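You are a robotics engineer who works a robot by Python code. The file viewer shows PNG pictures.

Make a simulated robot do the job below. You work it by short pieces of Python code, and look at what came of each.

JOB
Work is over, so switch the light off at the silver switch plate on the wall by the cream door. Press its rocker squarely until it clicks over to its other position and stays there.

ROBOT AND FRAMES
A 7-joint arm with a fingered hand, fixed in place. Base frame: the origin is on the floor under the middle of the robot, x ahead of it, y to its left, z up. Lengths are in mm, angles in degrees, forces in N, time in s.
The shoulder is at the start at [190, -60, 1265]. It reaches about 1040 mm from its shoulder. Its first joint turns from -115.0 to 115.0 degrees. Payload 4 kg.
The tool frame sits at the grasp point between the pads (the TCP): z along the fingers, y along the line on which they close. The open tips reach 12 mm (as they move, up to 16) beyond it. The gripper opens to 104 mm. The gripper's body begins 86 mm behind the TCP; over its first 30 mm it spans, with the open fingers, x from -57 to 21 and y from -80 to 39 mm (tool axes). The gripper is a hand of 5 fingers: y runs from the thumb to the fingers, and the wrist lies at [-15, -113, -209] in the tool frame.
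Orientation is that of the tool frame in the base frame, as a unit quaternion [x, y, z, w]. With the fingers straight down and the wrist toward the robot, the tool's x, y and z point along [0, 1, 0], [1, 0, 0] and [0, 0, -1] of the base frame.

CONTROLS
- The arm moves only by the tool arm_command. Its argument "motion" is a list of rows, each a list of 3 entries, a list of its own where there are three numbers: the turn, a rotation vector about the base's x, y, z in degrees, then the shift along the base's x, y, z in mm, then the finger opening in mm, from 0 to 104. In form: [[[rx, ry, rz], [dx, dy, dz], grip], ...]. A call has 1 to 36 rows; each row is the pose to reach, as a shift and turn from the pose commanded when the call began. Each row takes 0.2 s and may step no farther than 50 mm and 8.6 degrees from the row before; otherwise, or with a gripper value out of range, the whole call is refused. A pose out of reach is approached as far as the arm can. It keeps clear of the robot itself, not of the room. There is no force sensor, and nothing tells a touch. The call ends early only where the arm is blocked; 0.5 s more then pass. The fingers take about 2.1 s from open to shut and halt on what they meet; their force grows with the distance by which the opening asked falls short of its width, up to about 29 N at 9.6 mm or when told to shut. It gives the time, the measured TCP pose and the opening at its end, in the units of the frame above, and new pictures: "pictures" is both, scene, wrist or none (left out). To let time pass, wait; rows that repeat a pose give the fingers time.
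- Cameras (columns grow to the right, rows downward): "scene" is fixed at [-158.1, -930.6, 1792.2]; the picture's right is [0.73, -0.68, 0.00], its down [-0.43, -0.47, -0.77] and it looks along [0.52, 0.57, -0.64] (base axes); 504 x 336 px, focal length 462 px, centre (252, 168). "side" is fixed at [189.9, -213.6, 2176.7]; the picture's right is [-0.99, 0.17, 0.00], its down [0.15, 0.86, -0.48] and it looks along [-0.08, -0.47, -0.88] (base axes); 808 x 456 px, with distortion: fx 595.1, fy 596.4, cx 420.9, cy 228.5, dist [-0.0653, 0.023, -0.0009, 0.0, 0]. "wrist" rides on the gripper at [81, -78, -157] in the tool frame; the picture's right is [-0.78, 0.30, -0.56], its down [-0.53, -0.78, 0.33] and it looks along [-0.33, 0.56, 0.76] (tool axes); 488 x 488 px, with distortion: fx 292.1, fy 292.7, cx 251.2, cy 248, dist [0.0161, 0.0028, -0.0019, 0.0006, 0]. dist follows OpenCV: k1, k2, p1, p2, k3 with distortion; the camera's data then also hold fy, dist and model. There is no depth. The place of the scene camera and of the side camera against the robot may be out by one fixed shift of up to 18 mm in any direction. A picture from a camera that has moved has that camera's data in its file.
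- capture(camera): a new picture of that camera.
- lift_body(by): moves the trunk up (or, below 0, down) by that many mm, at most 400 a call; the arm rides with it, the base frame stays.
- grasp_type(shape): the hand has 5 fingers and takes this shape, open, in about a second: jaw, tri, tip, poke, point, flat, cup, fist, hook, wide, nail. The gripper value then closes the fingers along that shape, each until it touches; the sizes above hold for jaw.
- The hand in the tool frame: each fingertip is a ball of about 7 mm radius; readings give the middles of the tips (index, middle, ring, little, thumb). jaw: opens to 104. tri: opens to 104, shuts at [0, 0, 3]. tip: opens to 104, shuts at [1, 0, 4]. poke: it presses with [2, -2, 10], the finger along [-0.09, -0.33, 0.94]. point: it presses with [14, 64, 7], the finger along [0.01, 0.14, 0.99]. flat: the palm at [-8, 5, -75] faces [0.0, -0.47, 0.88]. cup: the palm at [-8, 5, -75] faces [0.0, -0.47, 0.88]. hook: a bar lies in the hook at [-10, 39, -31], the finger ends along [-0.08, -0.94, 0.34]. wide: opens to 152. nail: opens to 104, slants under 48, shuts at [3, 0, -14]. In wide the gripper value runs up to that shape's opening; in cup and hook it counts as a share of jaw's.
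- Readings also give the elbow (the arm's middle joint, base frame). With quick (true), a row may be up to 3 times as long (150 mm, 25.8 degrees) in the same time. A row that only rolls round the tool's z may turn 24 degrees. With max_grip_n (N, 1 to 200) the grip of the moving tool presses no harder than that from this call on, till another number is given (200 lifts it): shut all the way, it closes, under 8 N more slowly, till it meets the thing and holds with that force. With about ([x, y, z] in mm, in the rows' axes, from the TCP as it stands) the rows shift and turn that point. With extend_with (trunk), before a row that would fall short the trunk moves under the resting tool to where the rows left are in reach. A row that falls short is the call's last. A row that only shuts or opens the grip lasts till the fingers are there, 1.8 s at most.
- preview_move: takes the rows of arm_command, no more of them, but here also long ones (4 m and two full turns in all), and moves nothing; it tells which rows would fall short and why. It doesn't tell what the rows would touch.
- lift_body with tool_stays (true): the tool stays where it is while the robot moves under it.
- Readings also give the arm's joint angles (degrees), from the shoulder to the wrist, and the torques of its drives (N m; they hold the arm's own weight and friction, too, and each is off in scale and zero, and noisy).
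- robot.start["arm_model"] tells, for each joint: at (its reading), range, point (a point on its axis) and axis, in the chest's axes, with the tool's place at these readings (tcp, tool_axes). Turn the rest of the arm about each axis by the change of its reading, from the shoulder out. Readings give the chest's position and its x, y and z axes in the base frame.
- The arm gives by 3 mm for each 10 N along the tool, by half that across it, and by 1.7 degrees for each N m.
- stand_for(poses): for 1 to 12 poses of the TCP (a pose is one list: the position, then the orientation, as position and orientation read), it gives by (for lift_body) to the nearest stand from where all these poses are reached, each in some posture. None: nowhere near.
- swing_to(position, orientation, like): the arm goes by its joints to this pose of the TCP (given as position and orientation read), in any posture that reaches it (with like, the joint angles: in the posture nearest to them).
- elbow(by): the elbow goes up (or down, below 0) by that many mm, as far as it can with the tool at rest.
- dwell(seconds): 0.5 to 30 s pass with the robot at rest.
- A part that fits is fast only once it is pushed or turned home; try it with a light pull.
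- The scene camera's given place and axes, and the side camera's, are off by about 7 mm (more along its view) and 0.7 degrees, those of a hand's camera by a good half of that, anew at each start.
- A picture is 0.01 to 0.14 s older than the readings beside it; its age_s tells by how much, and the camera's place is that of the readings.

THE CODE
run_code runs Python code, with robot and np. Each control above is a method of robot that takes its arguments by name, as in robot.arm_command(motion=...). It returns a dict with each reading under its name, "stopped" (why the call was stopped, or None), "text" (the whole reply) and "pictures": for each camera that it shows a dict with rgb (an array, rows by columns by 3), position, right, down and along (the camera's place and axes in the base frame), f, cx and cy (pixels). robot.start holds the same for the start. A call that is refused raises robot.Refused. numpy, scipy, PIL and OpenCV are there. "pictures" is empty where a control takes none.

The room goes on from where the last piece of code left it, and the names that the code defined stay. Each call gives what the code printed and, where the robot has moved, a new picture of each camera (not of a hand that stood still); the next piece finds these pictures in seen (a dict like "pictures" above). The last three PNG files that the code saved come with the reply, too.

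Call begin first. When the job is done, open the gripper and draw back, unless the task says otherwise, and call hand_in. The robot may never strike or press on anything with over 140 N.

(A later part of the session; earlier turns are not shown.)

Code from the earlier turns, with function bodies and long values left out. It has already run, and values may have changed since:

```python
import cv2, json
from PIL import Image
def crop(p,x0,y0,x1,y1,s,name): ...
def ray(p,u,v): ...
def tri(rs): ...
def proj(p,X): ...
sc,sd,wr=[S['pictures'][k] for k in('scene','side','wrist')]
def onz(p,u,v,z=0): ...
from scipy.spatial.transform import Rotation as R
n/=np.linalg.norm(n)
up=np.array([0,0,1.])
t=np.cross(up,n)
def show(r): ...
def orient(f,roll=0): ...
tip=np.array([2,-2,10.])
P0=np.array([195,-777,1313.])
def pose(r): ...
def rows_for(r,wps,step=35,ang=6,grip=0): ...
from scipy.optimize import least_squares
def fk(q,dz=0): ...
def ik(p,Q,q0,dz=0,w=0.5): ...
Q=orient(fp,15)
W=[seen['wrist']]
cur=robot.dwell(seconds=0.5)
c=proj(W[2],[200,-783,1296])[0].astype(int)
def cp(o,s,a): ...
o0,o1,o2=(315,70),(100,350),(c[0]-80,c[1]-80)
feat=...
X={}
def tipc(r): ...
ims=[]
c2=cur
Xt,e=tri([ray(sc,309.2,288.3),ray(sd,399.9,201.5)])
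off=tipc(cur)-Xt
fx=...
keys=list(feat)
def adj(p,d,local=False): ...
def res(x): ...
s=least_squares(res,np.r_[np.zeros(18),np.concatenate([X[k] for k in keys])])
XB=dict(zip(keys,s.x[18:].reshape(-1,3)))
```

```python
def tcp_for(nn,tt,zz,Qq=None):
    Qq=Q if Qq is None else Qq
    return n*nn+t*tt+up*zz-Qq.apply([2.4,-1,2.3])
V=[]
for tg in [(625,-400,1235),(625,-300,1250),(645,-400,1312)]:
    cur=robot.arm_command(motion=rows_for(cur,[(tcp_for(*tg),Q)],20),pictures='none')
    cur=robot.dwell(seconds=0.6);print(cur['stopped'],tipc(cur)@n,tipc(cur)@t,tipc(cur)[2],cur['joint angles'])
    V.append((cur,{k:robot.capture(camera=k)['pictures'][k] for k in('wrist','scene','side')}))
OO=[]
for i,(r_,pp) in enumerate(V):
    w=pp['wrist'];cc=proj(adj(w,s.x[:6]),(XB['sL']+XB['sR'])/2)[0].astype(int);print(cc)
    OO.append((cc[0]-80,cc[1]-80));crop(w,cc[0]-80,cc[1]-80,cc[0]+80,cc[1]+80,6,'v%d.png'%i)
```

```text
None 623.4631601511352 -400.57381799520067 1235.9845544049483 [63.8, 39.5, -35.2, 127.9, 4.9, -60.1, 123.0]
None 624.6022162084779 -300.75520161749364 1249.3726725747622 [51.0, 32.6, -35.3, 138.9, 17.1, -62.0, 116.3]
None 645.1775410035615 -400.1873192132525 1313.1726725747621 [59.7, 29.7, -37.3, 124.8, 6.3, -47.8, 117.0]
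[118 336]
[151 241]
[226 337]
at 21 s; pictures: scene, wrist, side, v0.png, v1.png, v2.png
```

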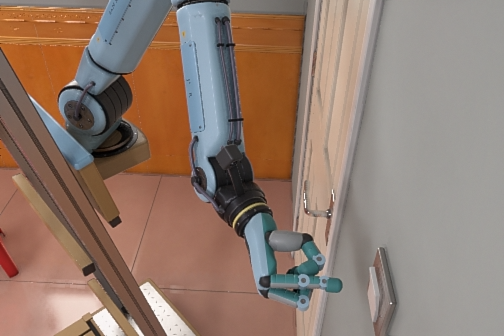

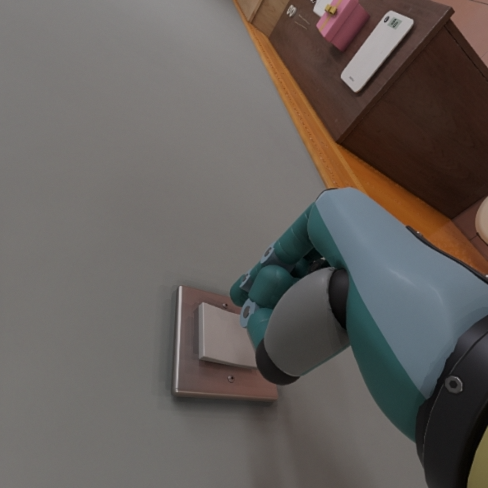

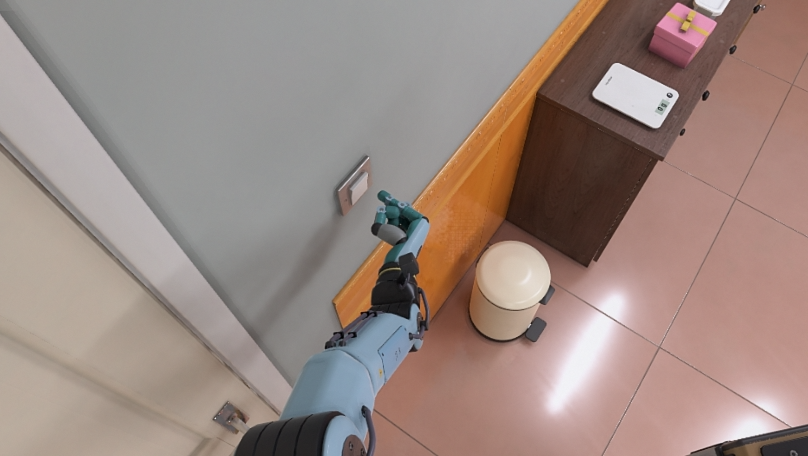

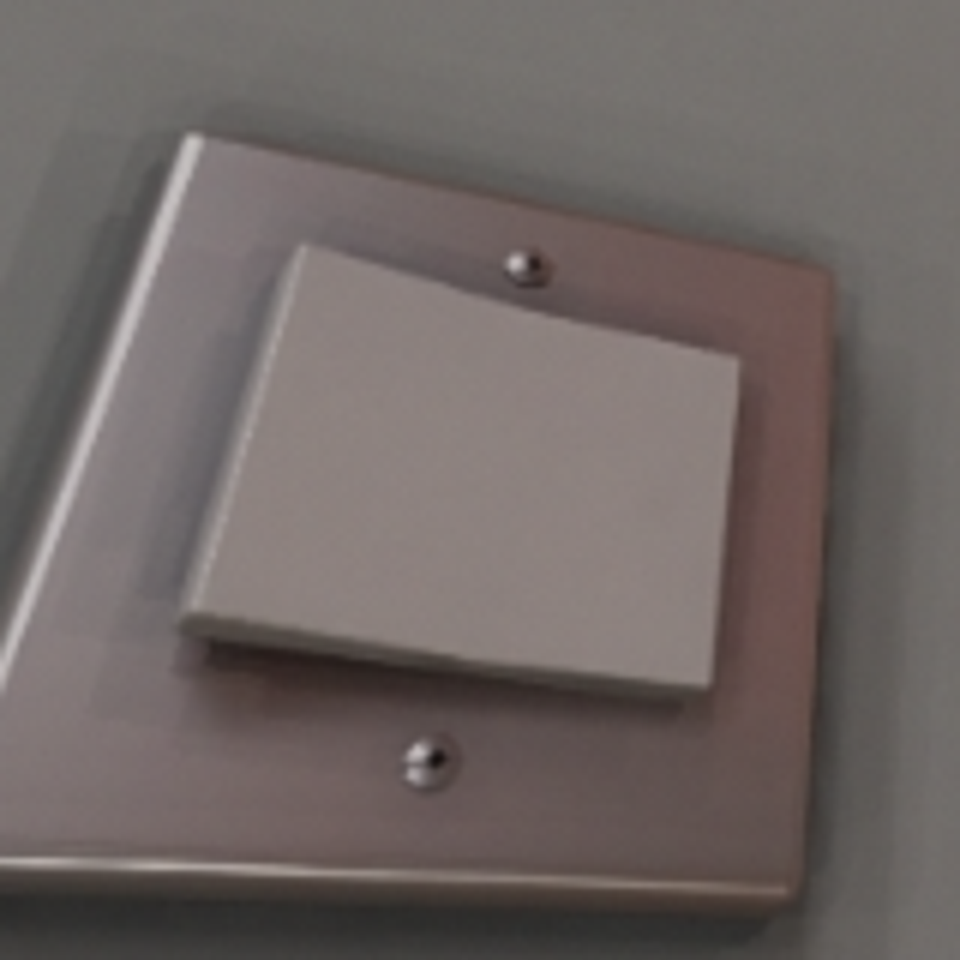

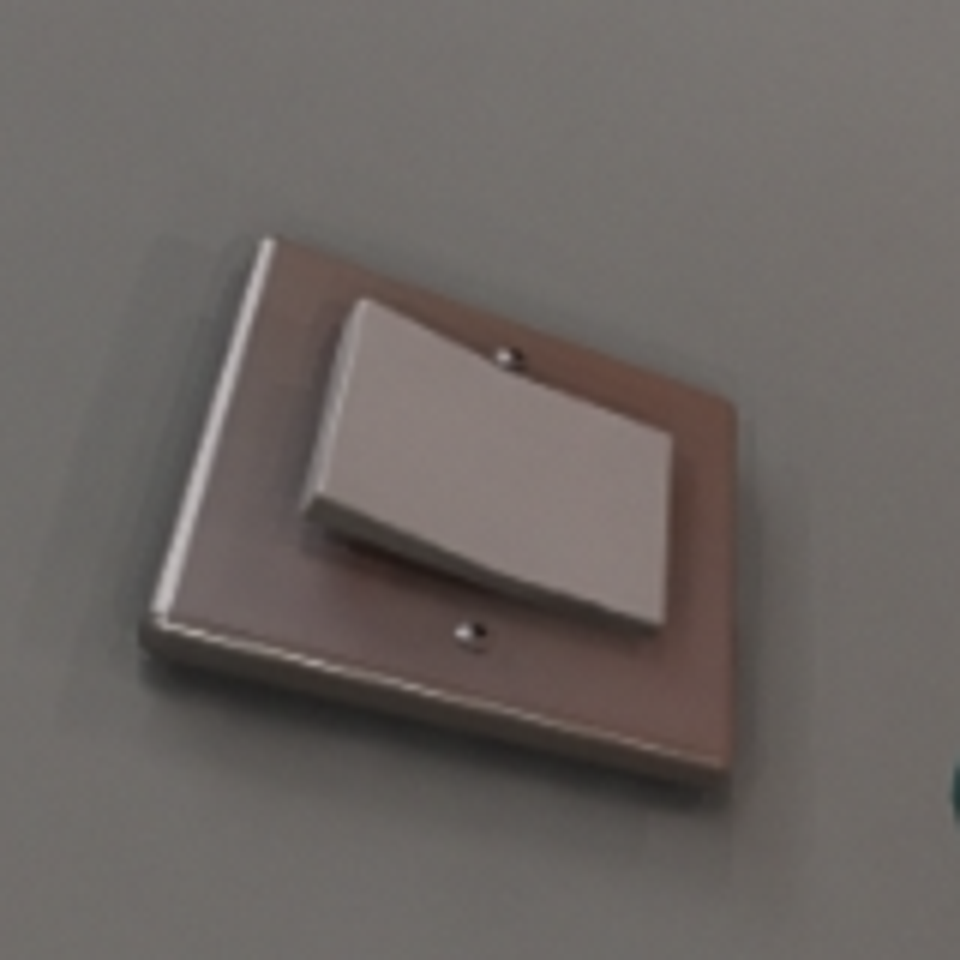

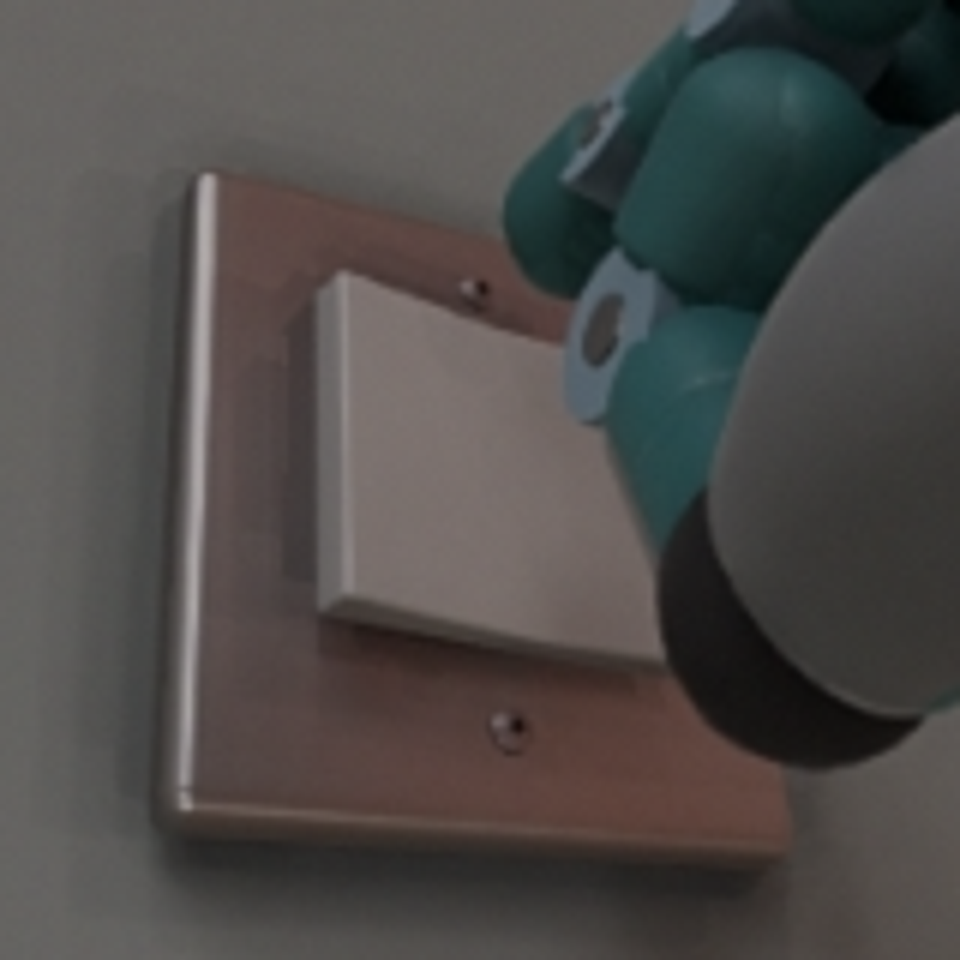

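```python
f2={'rTL':[(200,612),(322,494),(349,595)],'rTR':[(306,244),(366,299),(346,271)],'rBL':[(711,686),(664,624),None],'rBR':[(740,357),(673,436),None],'sL':[(431,763),(472,635),(510,732)],'sR':[(527,268),(510,359),(474,291)]}
def res2(x):
    o=list(res(x));Ps=dict(zip(keys,x[18:].reshape(-1,3)))
    for i in range(3):
        w=adj(V[i][1]['wrist'],x[:6])
        for k,v in f2.items():
            if v[i]: o+=list((proj(w,Ps[k])[0]-cp(OO[i],6,v[i]))/0.6)
    return np.array(o)
s2=least_squares(res2,s.x);print(s2.cost,s2.x[:18].round(1));XB=dict(zip(keys,s2.x[18:].reshape(-1,3)))
for k in keys: print(k,XB[k].round(1),round(XB[k]@n,1),round(XB[k]@t,1))
def zoom(pp,name):
    a=cv2.resize(np.ascontiguousarray(pp['scene']['rgb'][240:336,316:412]),(576,576),interpolation=cv2.INTER_CUBIC)
    b=cv2.resize(np.ascontiguousarray(pp['side']['rgb'][150:222,330:402]),(576,576),interpolation=cv2.INTER_CUBIC)
    c_=cv2.resize(np.ascontiguousarray(pp['wrist']['rgb'][230:374,170:314]),(576,576),interpolation=cv2.INTER_CUBIC)
    Image.fromarray(np.hstack([a,b,c_])).save(name)
zoom(seen,'a.png')
```

```text
36.006683661517236 [ 2.9  4.5 -5.3  0.2 -0.4  0.7  4.1 -5.8  8.6  0.   0.4 -0.2 -2.1  8.5
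 -1.  -0.2 -0.1  0.2]
rTL [ 219.2 -755.  1320.5] 689.9 -376.9
rTR [ 188.2 -785.2 1320.8] 689.5 -420.2
rBL [ 223.6 -760.2 1266.2] 696.7 -377.4
rBR [ 192.8 -790.5 1266.3] 696.5 -420.6
sL [ 233.  -755.8 1294.3] 700.2 -367.7
sR [ 188.6 -799.6 1294.6] 700.0 -430.1
pTL [ 240.7 -749.5 1334.9] 701.2 -357.8
pTR [ 183.  -807.8 1335.3] 701.8 -439.8
at 21 s; pictures: a.png
```

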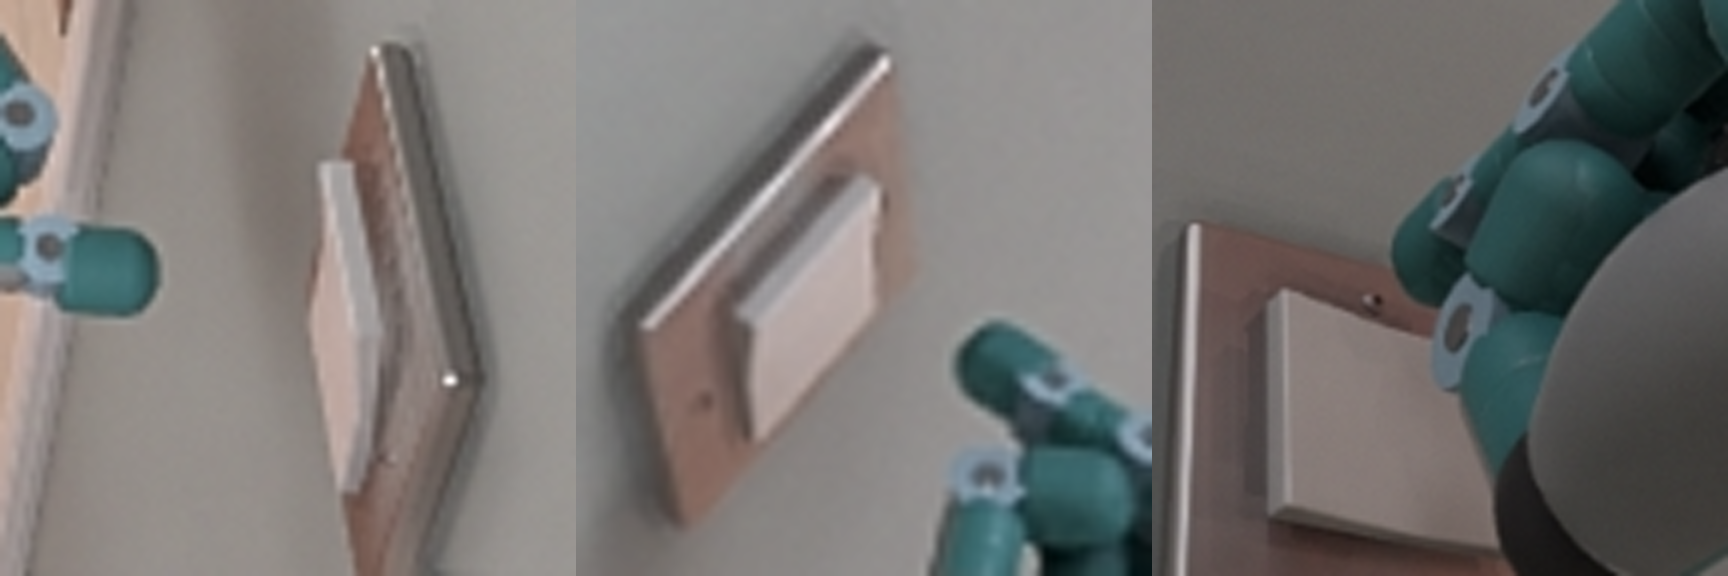

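```python
def go(nn,tt=-399,zz=1311,step=5,name='a.png'):
    global cur
    r_=robot.arm_command(motion=rows_for(cur,[(tcp_for(nn,tt,zz),Q)],step),pictures='none')
    cur=robot.dwell(seconds=0.5);T=tipc(cur)
    print(r_['stopped'],'tip n,t,z',round(T@n,1),round(T@t,1),round(T[2],1),cur['fingertips'][0],cur['joint torques'])
    pp={k:robot.capture(camera=k)['pictures'][k] for k in('wrist','scene','side')};zoom(pp,name);return pp
pp=go(678)
```

```text
None tip n,t,z 677.9 -398.7 1309.8 [2.4, -1.0, 2.3] [0.85, -19.29, -4.22, -6.22, 0.24, -1.4, 0.02]
at 23 s; pictures: scene, wrist, side, a.png
```

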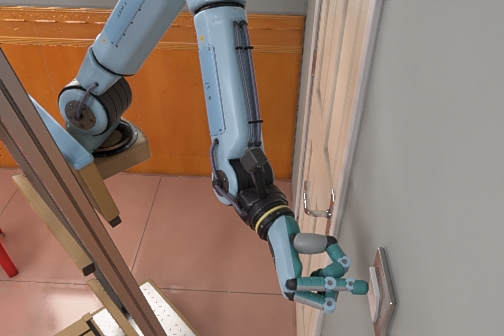

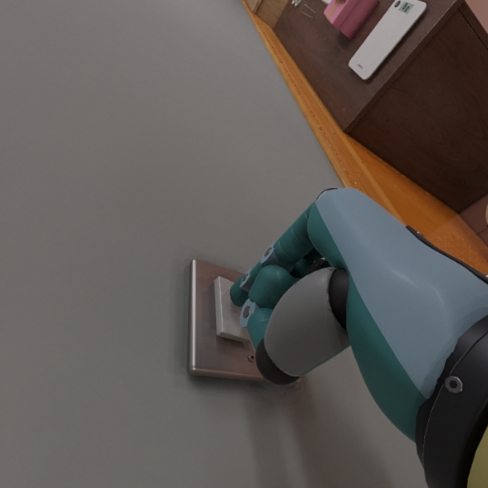

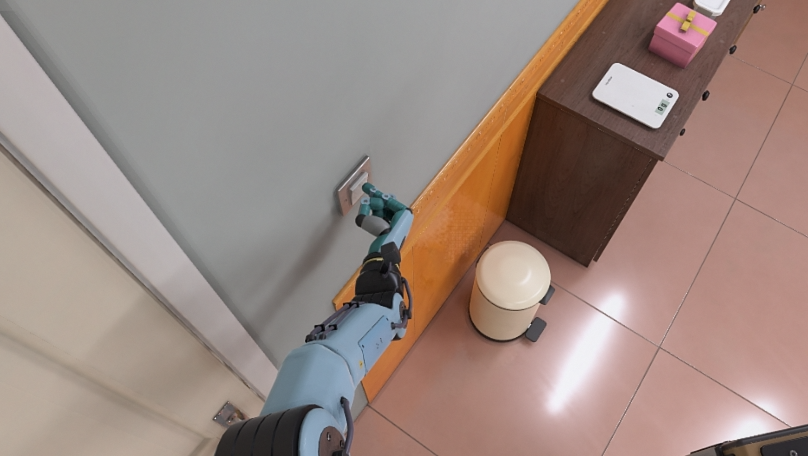

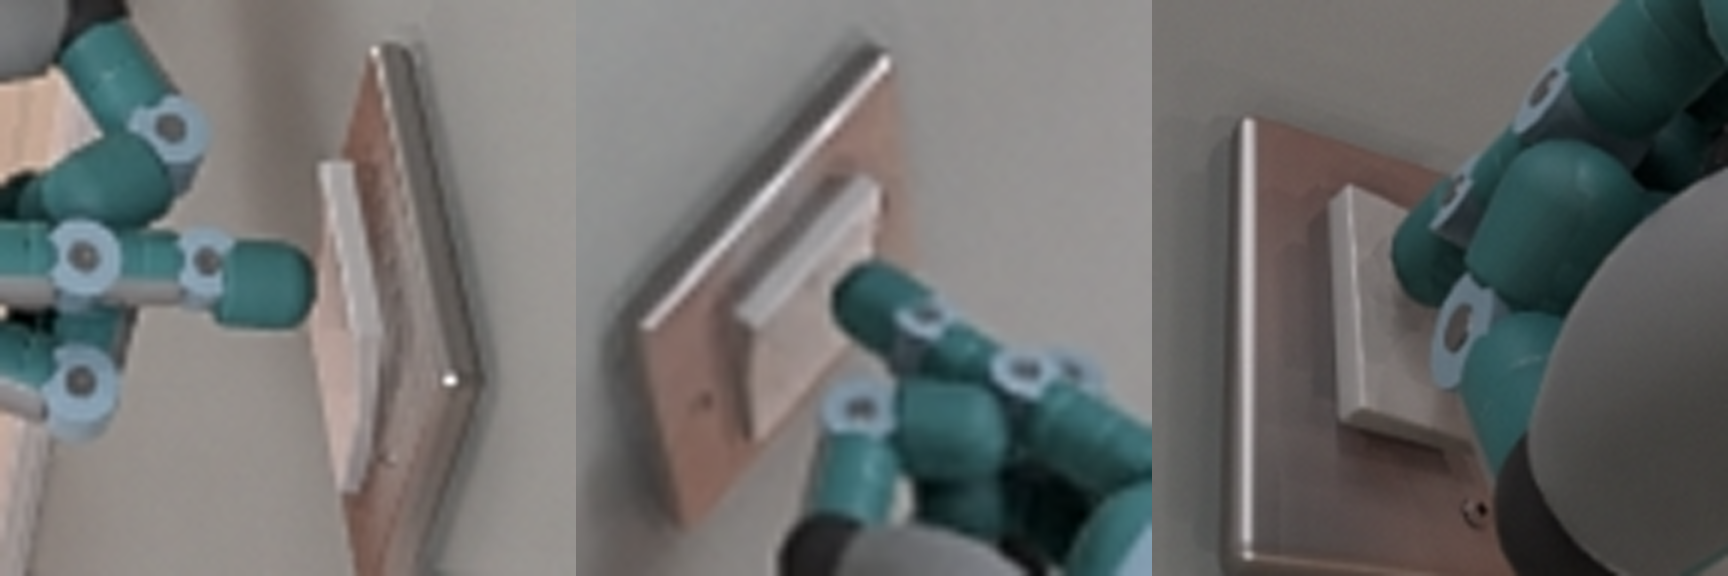

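```python
def push(d,name,dz=0,step=1.5):
    global cur
    k=int(np.ceil(abs(d)/step))
    r_=robot.arm_command(motion=[[[0,0,0],list(map(float,(n*d+up*dz)*i/k)),0] for i in range(1,k+1)],pictures='none')
    cur=robot.dwell(seconds=0.5);T=tipc(cur)
    print(r_['stopped'],'tip n,t,z',round(T@n,1),round(T@t,1),round(T[2],1),cur['fingertips'][0],cur['joint torques'])
    pp={k:robot.capture(camera=k)['pictures'][k] for k in('wrist','scene','side')};zoom(pp,name);return pp
pp=push(7,'a.png',1.0);pp=push(3,'b.png')
```

```text
None tip n,t,z 686.1 -398.6 1311.0 [3.1, -0.8, 2.6] [0.56, -19.41, -4.27, -6.32, 0.15, -1.37, 0.01]
None tip n,t,z 686.4 -401.3 1310.3 [2.0, 1.4, 3.5] [-1.54, -18.83, -2.93, -7.47, -0.29, -1.49, -0.12]
at 27 s; pictures: scene, wrist, side, a.png, b.png
```

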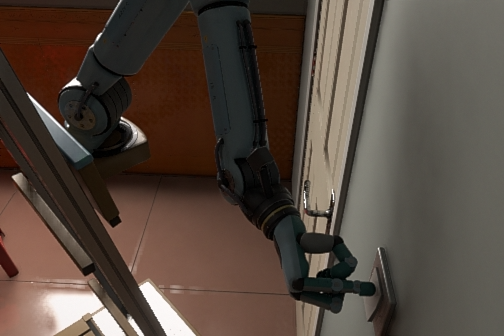

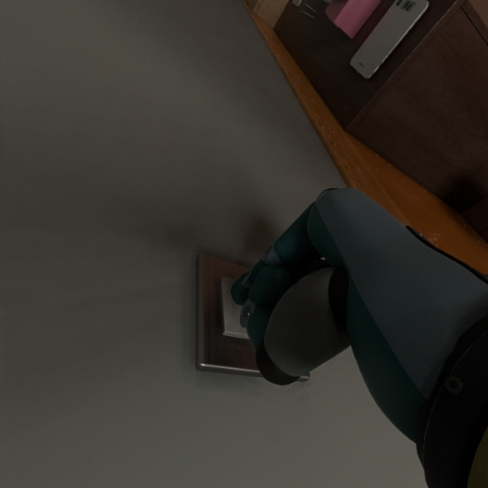

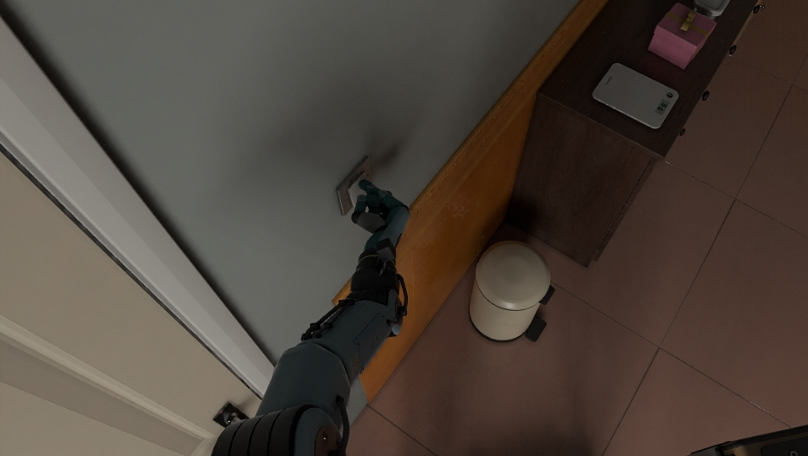

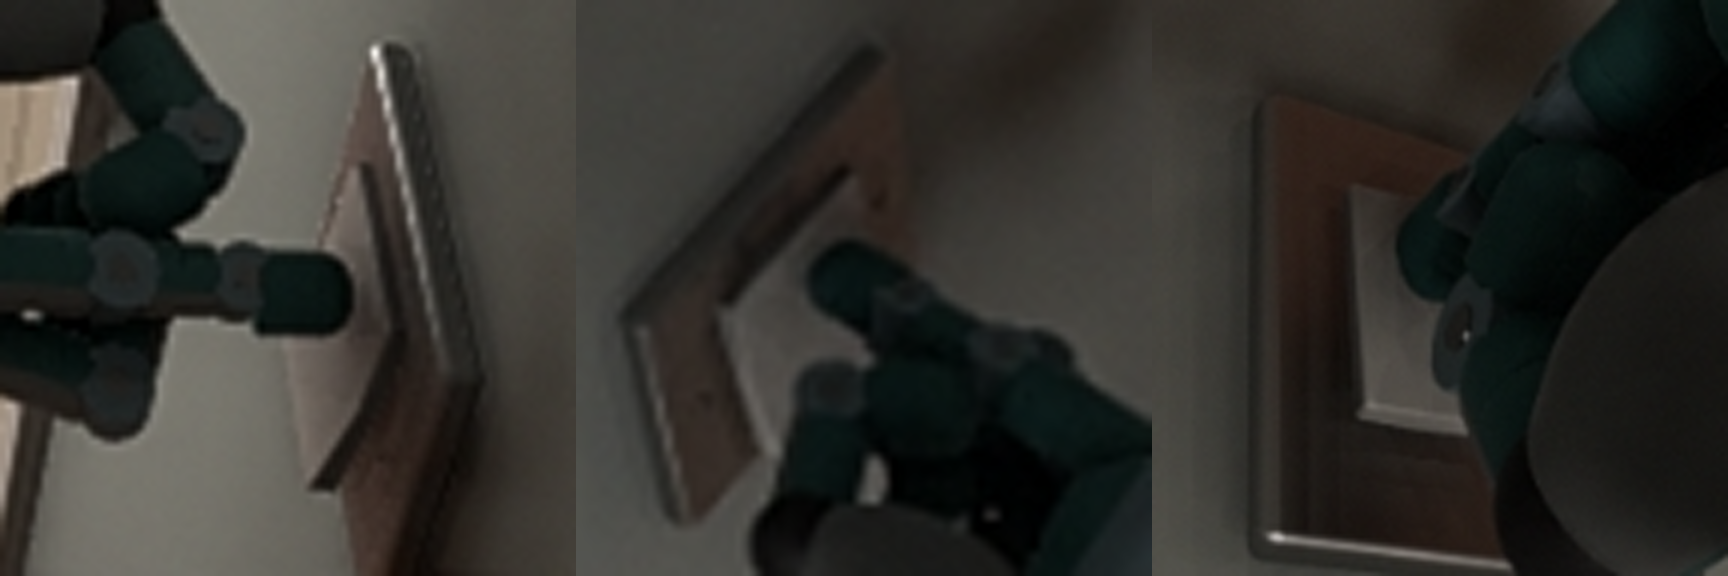

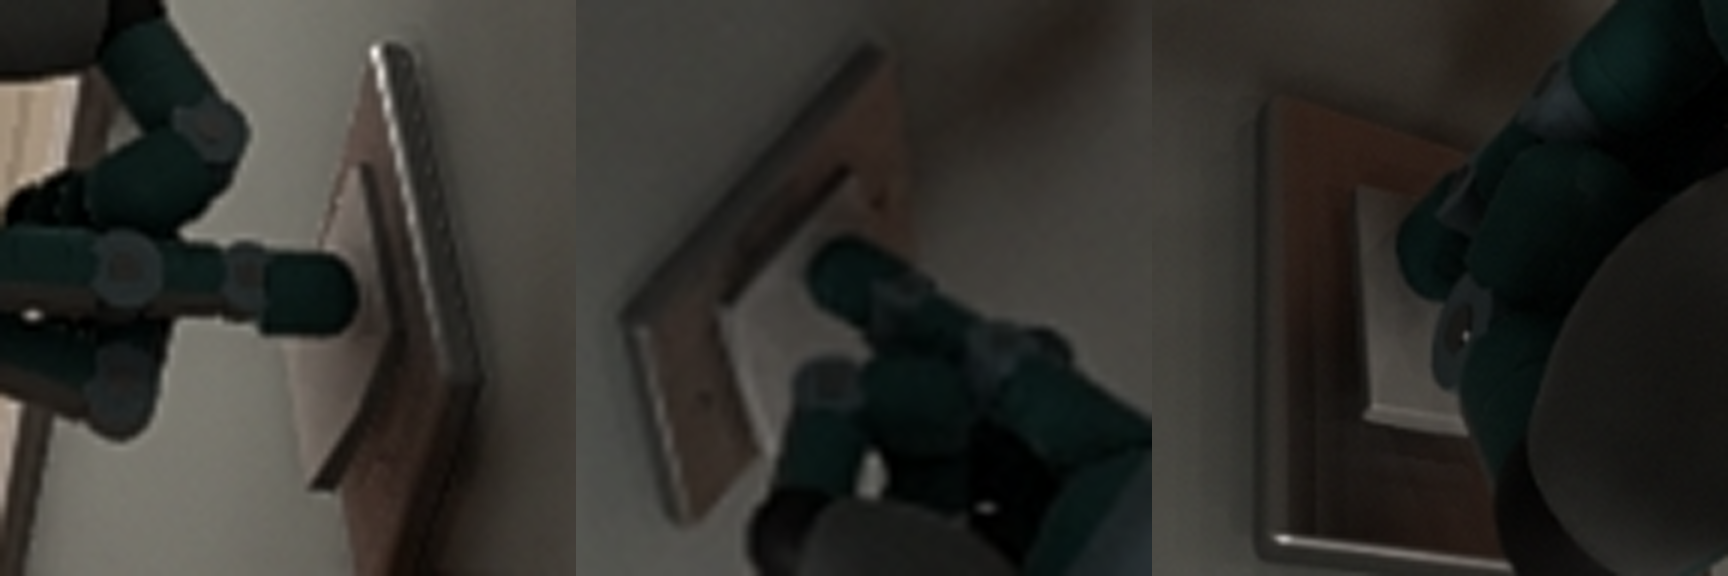

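```python
pp=push(-20,'a.png',step=5)
pp=push(-140,'a.png',step=20)
cur=robot.grasp_type(shape='jaw');show(cur)
cur=robot.arm_command(motion=[[[0,0,0],[0,0,0],104]],pictures='none')
cur=robot.dwell(seconds=3);show(cur)
p,q=pose(cur);print([round((p+q.apply(f))@n) for f in cur['fingertips']])
pp={k:robot.capture(camera=k)['pictures'][k] for k in('wrist','scene','side')};zoom(pp,'a.png')
```

```text
None tip n,t,z 668.7 -400.2 1308.8 [2.0, 1.4, 3.5] [0.35, -18.4, -4.29, -5.97, 0.22, -1.38, -0.04]
None tip n,t,z 529.0 -400.3 1310.3 [2.0, 1.4, 3.5] [0.38, -14.61, -3.08, -5.47, 0.34, -1.37, 0.02]
{'stopped': None, 'clock': 31.6, 'position': [89.3, -653.6, 1308.8], 'orientation': [0.54, -0.458, 0.643, 0.292], 'gripper_width': 94.4, 'shape': 'jaw', 'fingertips': [[4.8, 56.8, 3.1], [-10.0, 56.3, 5.2], [-26.4, 51.1, 1.9], [-43.4, 47.0, -13.7], [0.8, -55.1, 3.4]], 'joint angles': [68.8, 23.7, -40.1, 136.9, -9.5, -57.9, 121.6], 'joint torques': [0.53, -15.15, -3.11, -5.47, 0.46, -1.34, -0.02], 'elbow': [236.7, -253.5, 1640.1]}
{'stopped': None, 'clock': 35.8, 'position': [89.4, -653.5, 1308.8], 'orientation': [0.54, -0.458, 0.643, 0.292], 'gripper_width': 96.0, 'shape': 'jaw', 'fingertips': [[6.4, 57.4, 2.5], [-11.5, 58.7, 4.1], [-26.8, 60.4, 1.0], [-43.2, 56.2, -19.3], [-0.8, -60.0, 1.0]], 'joint angles': [68.8, 23.7, -40.1, 136.9, -9.5, -57.9, 121.6], 'joint torques': [0.62, -14.84, -3.17, -5.38, 0.32, -1.4, -0.04], 'elbow': [238.3, -255.0, 1641.6]}
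[510, 512, 510, 494, 547]
at 38 s; pictures: scene, wrist, side, a.png
```

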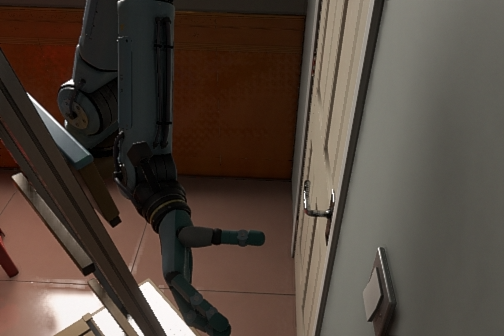

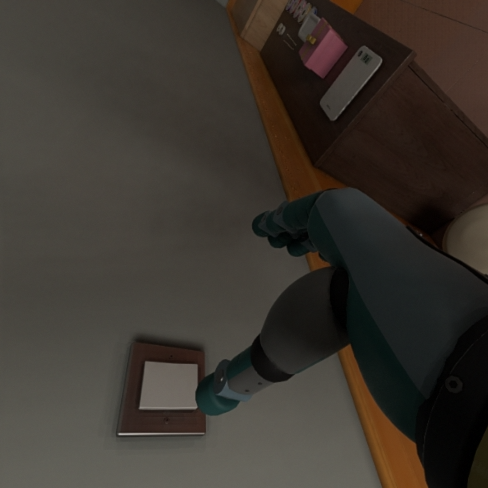

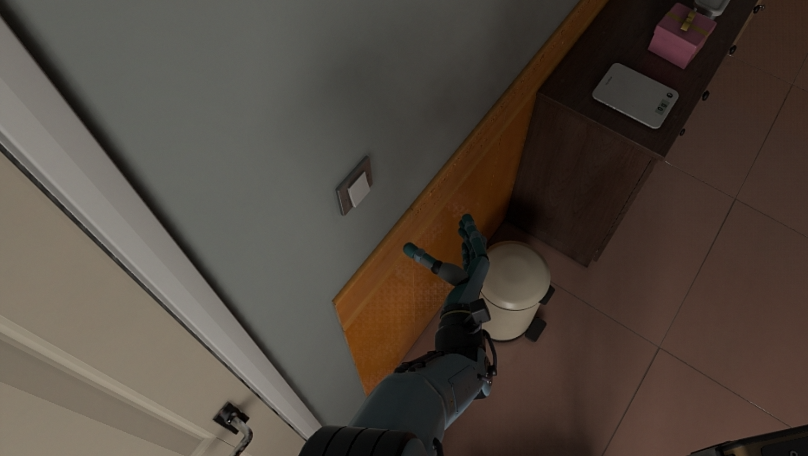

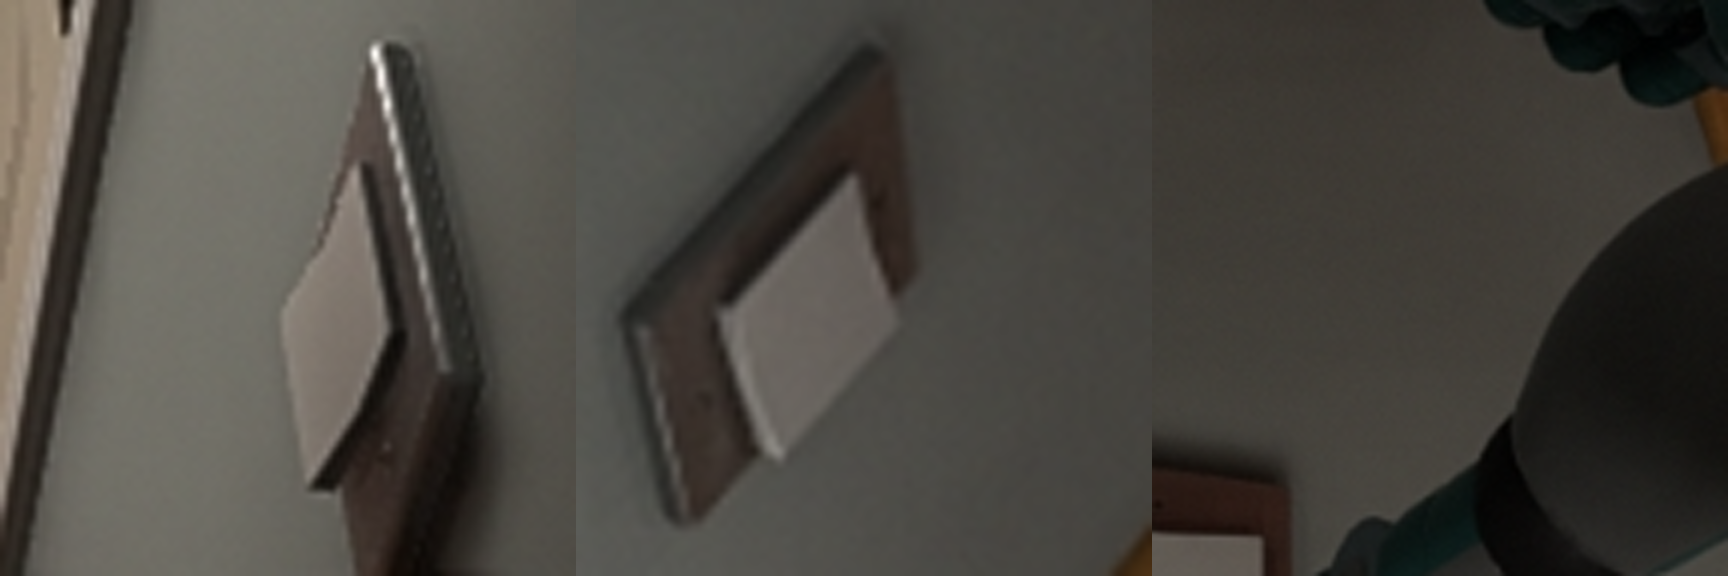

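Request:
hand_in()

```text
Handed in.
```

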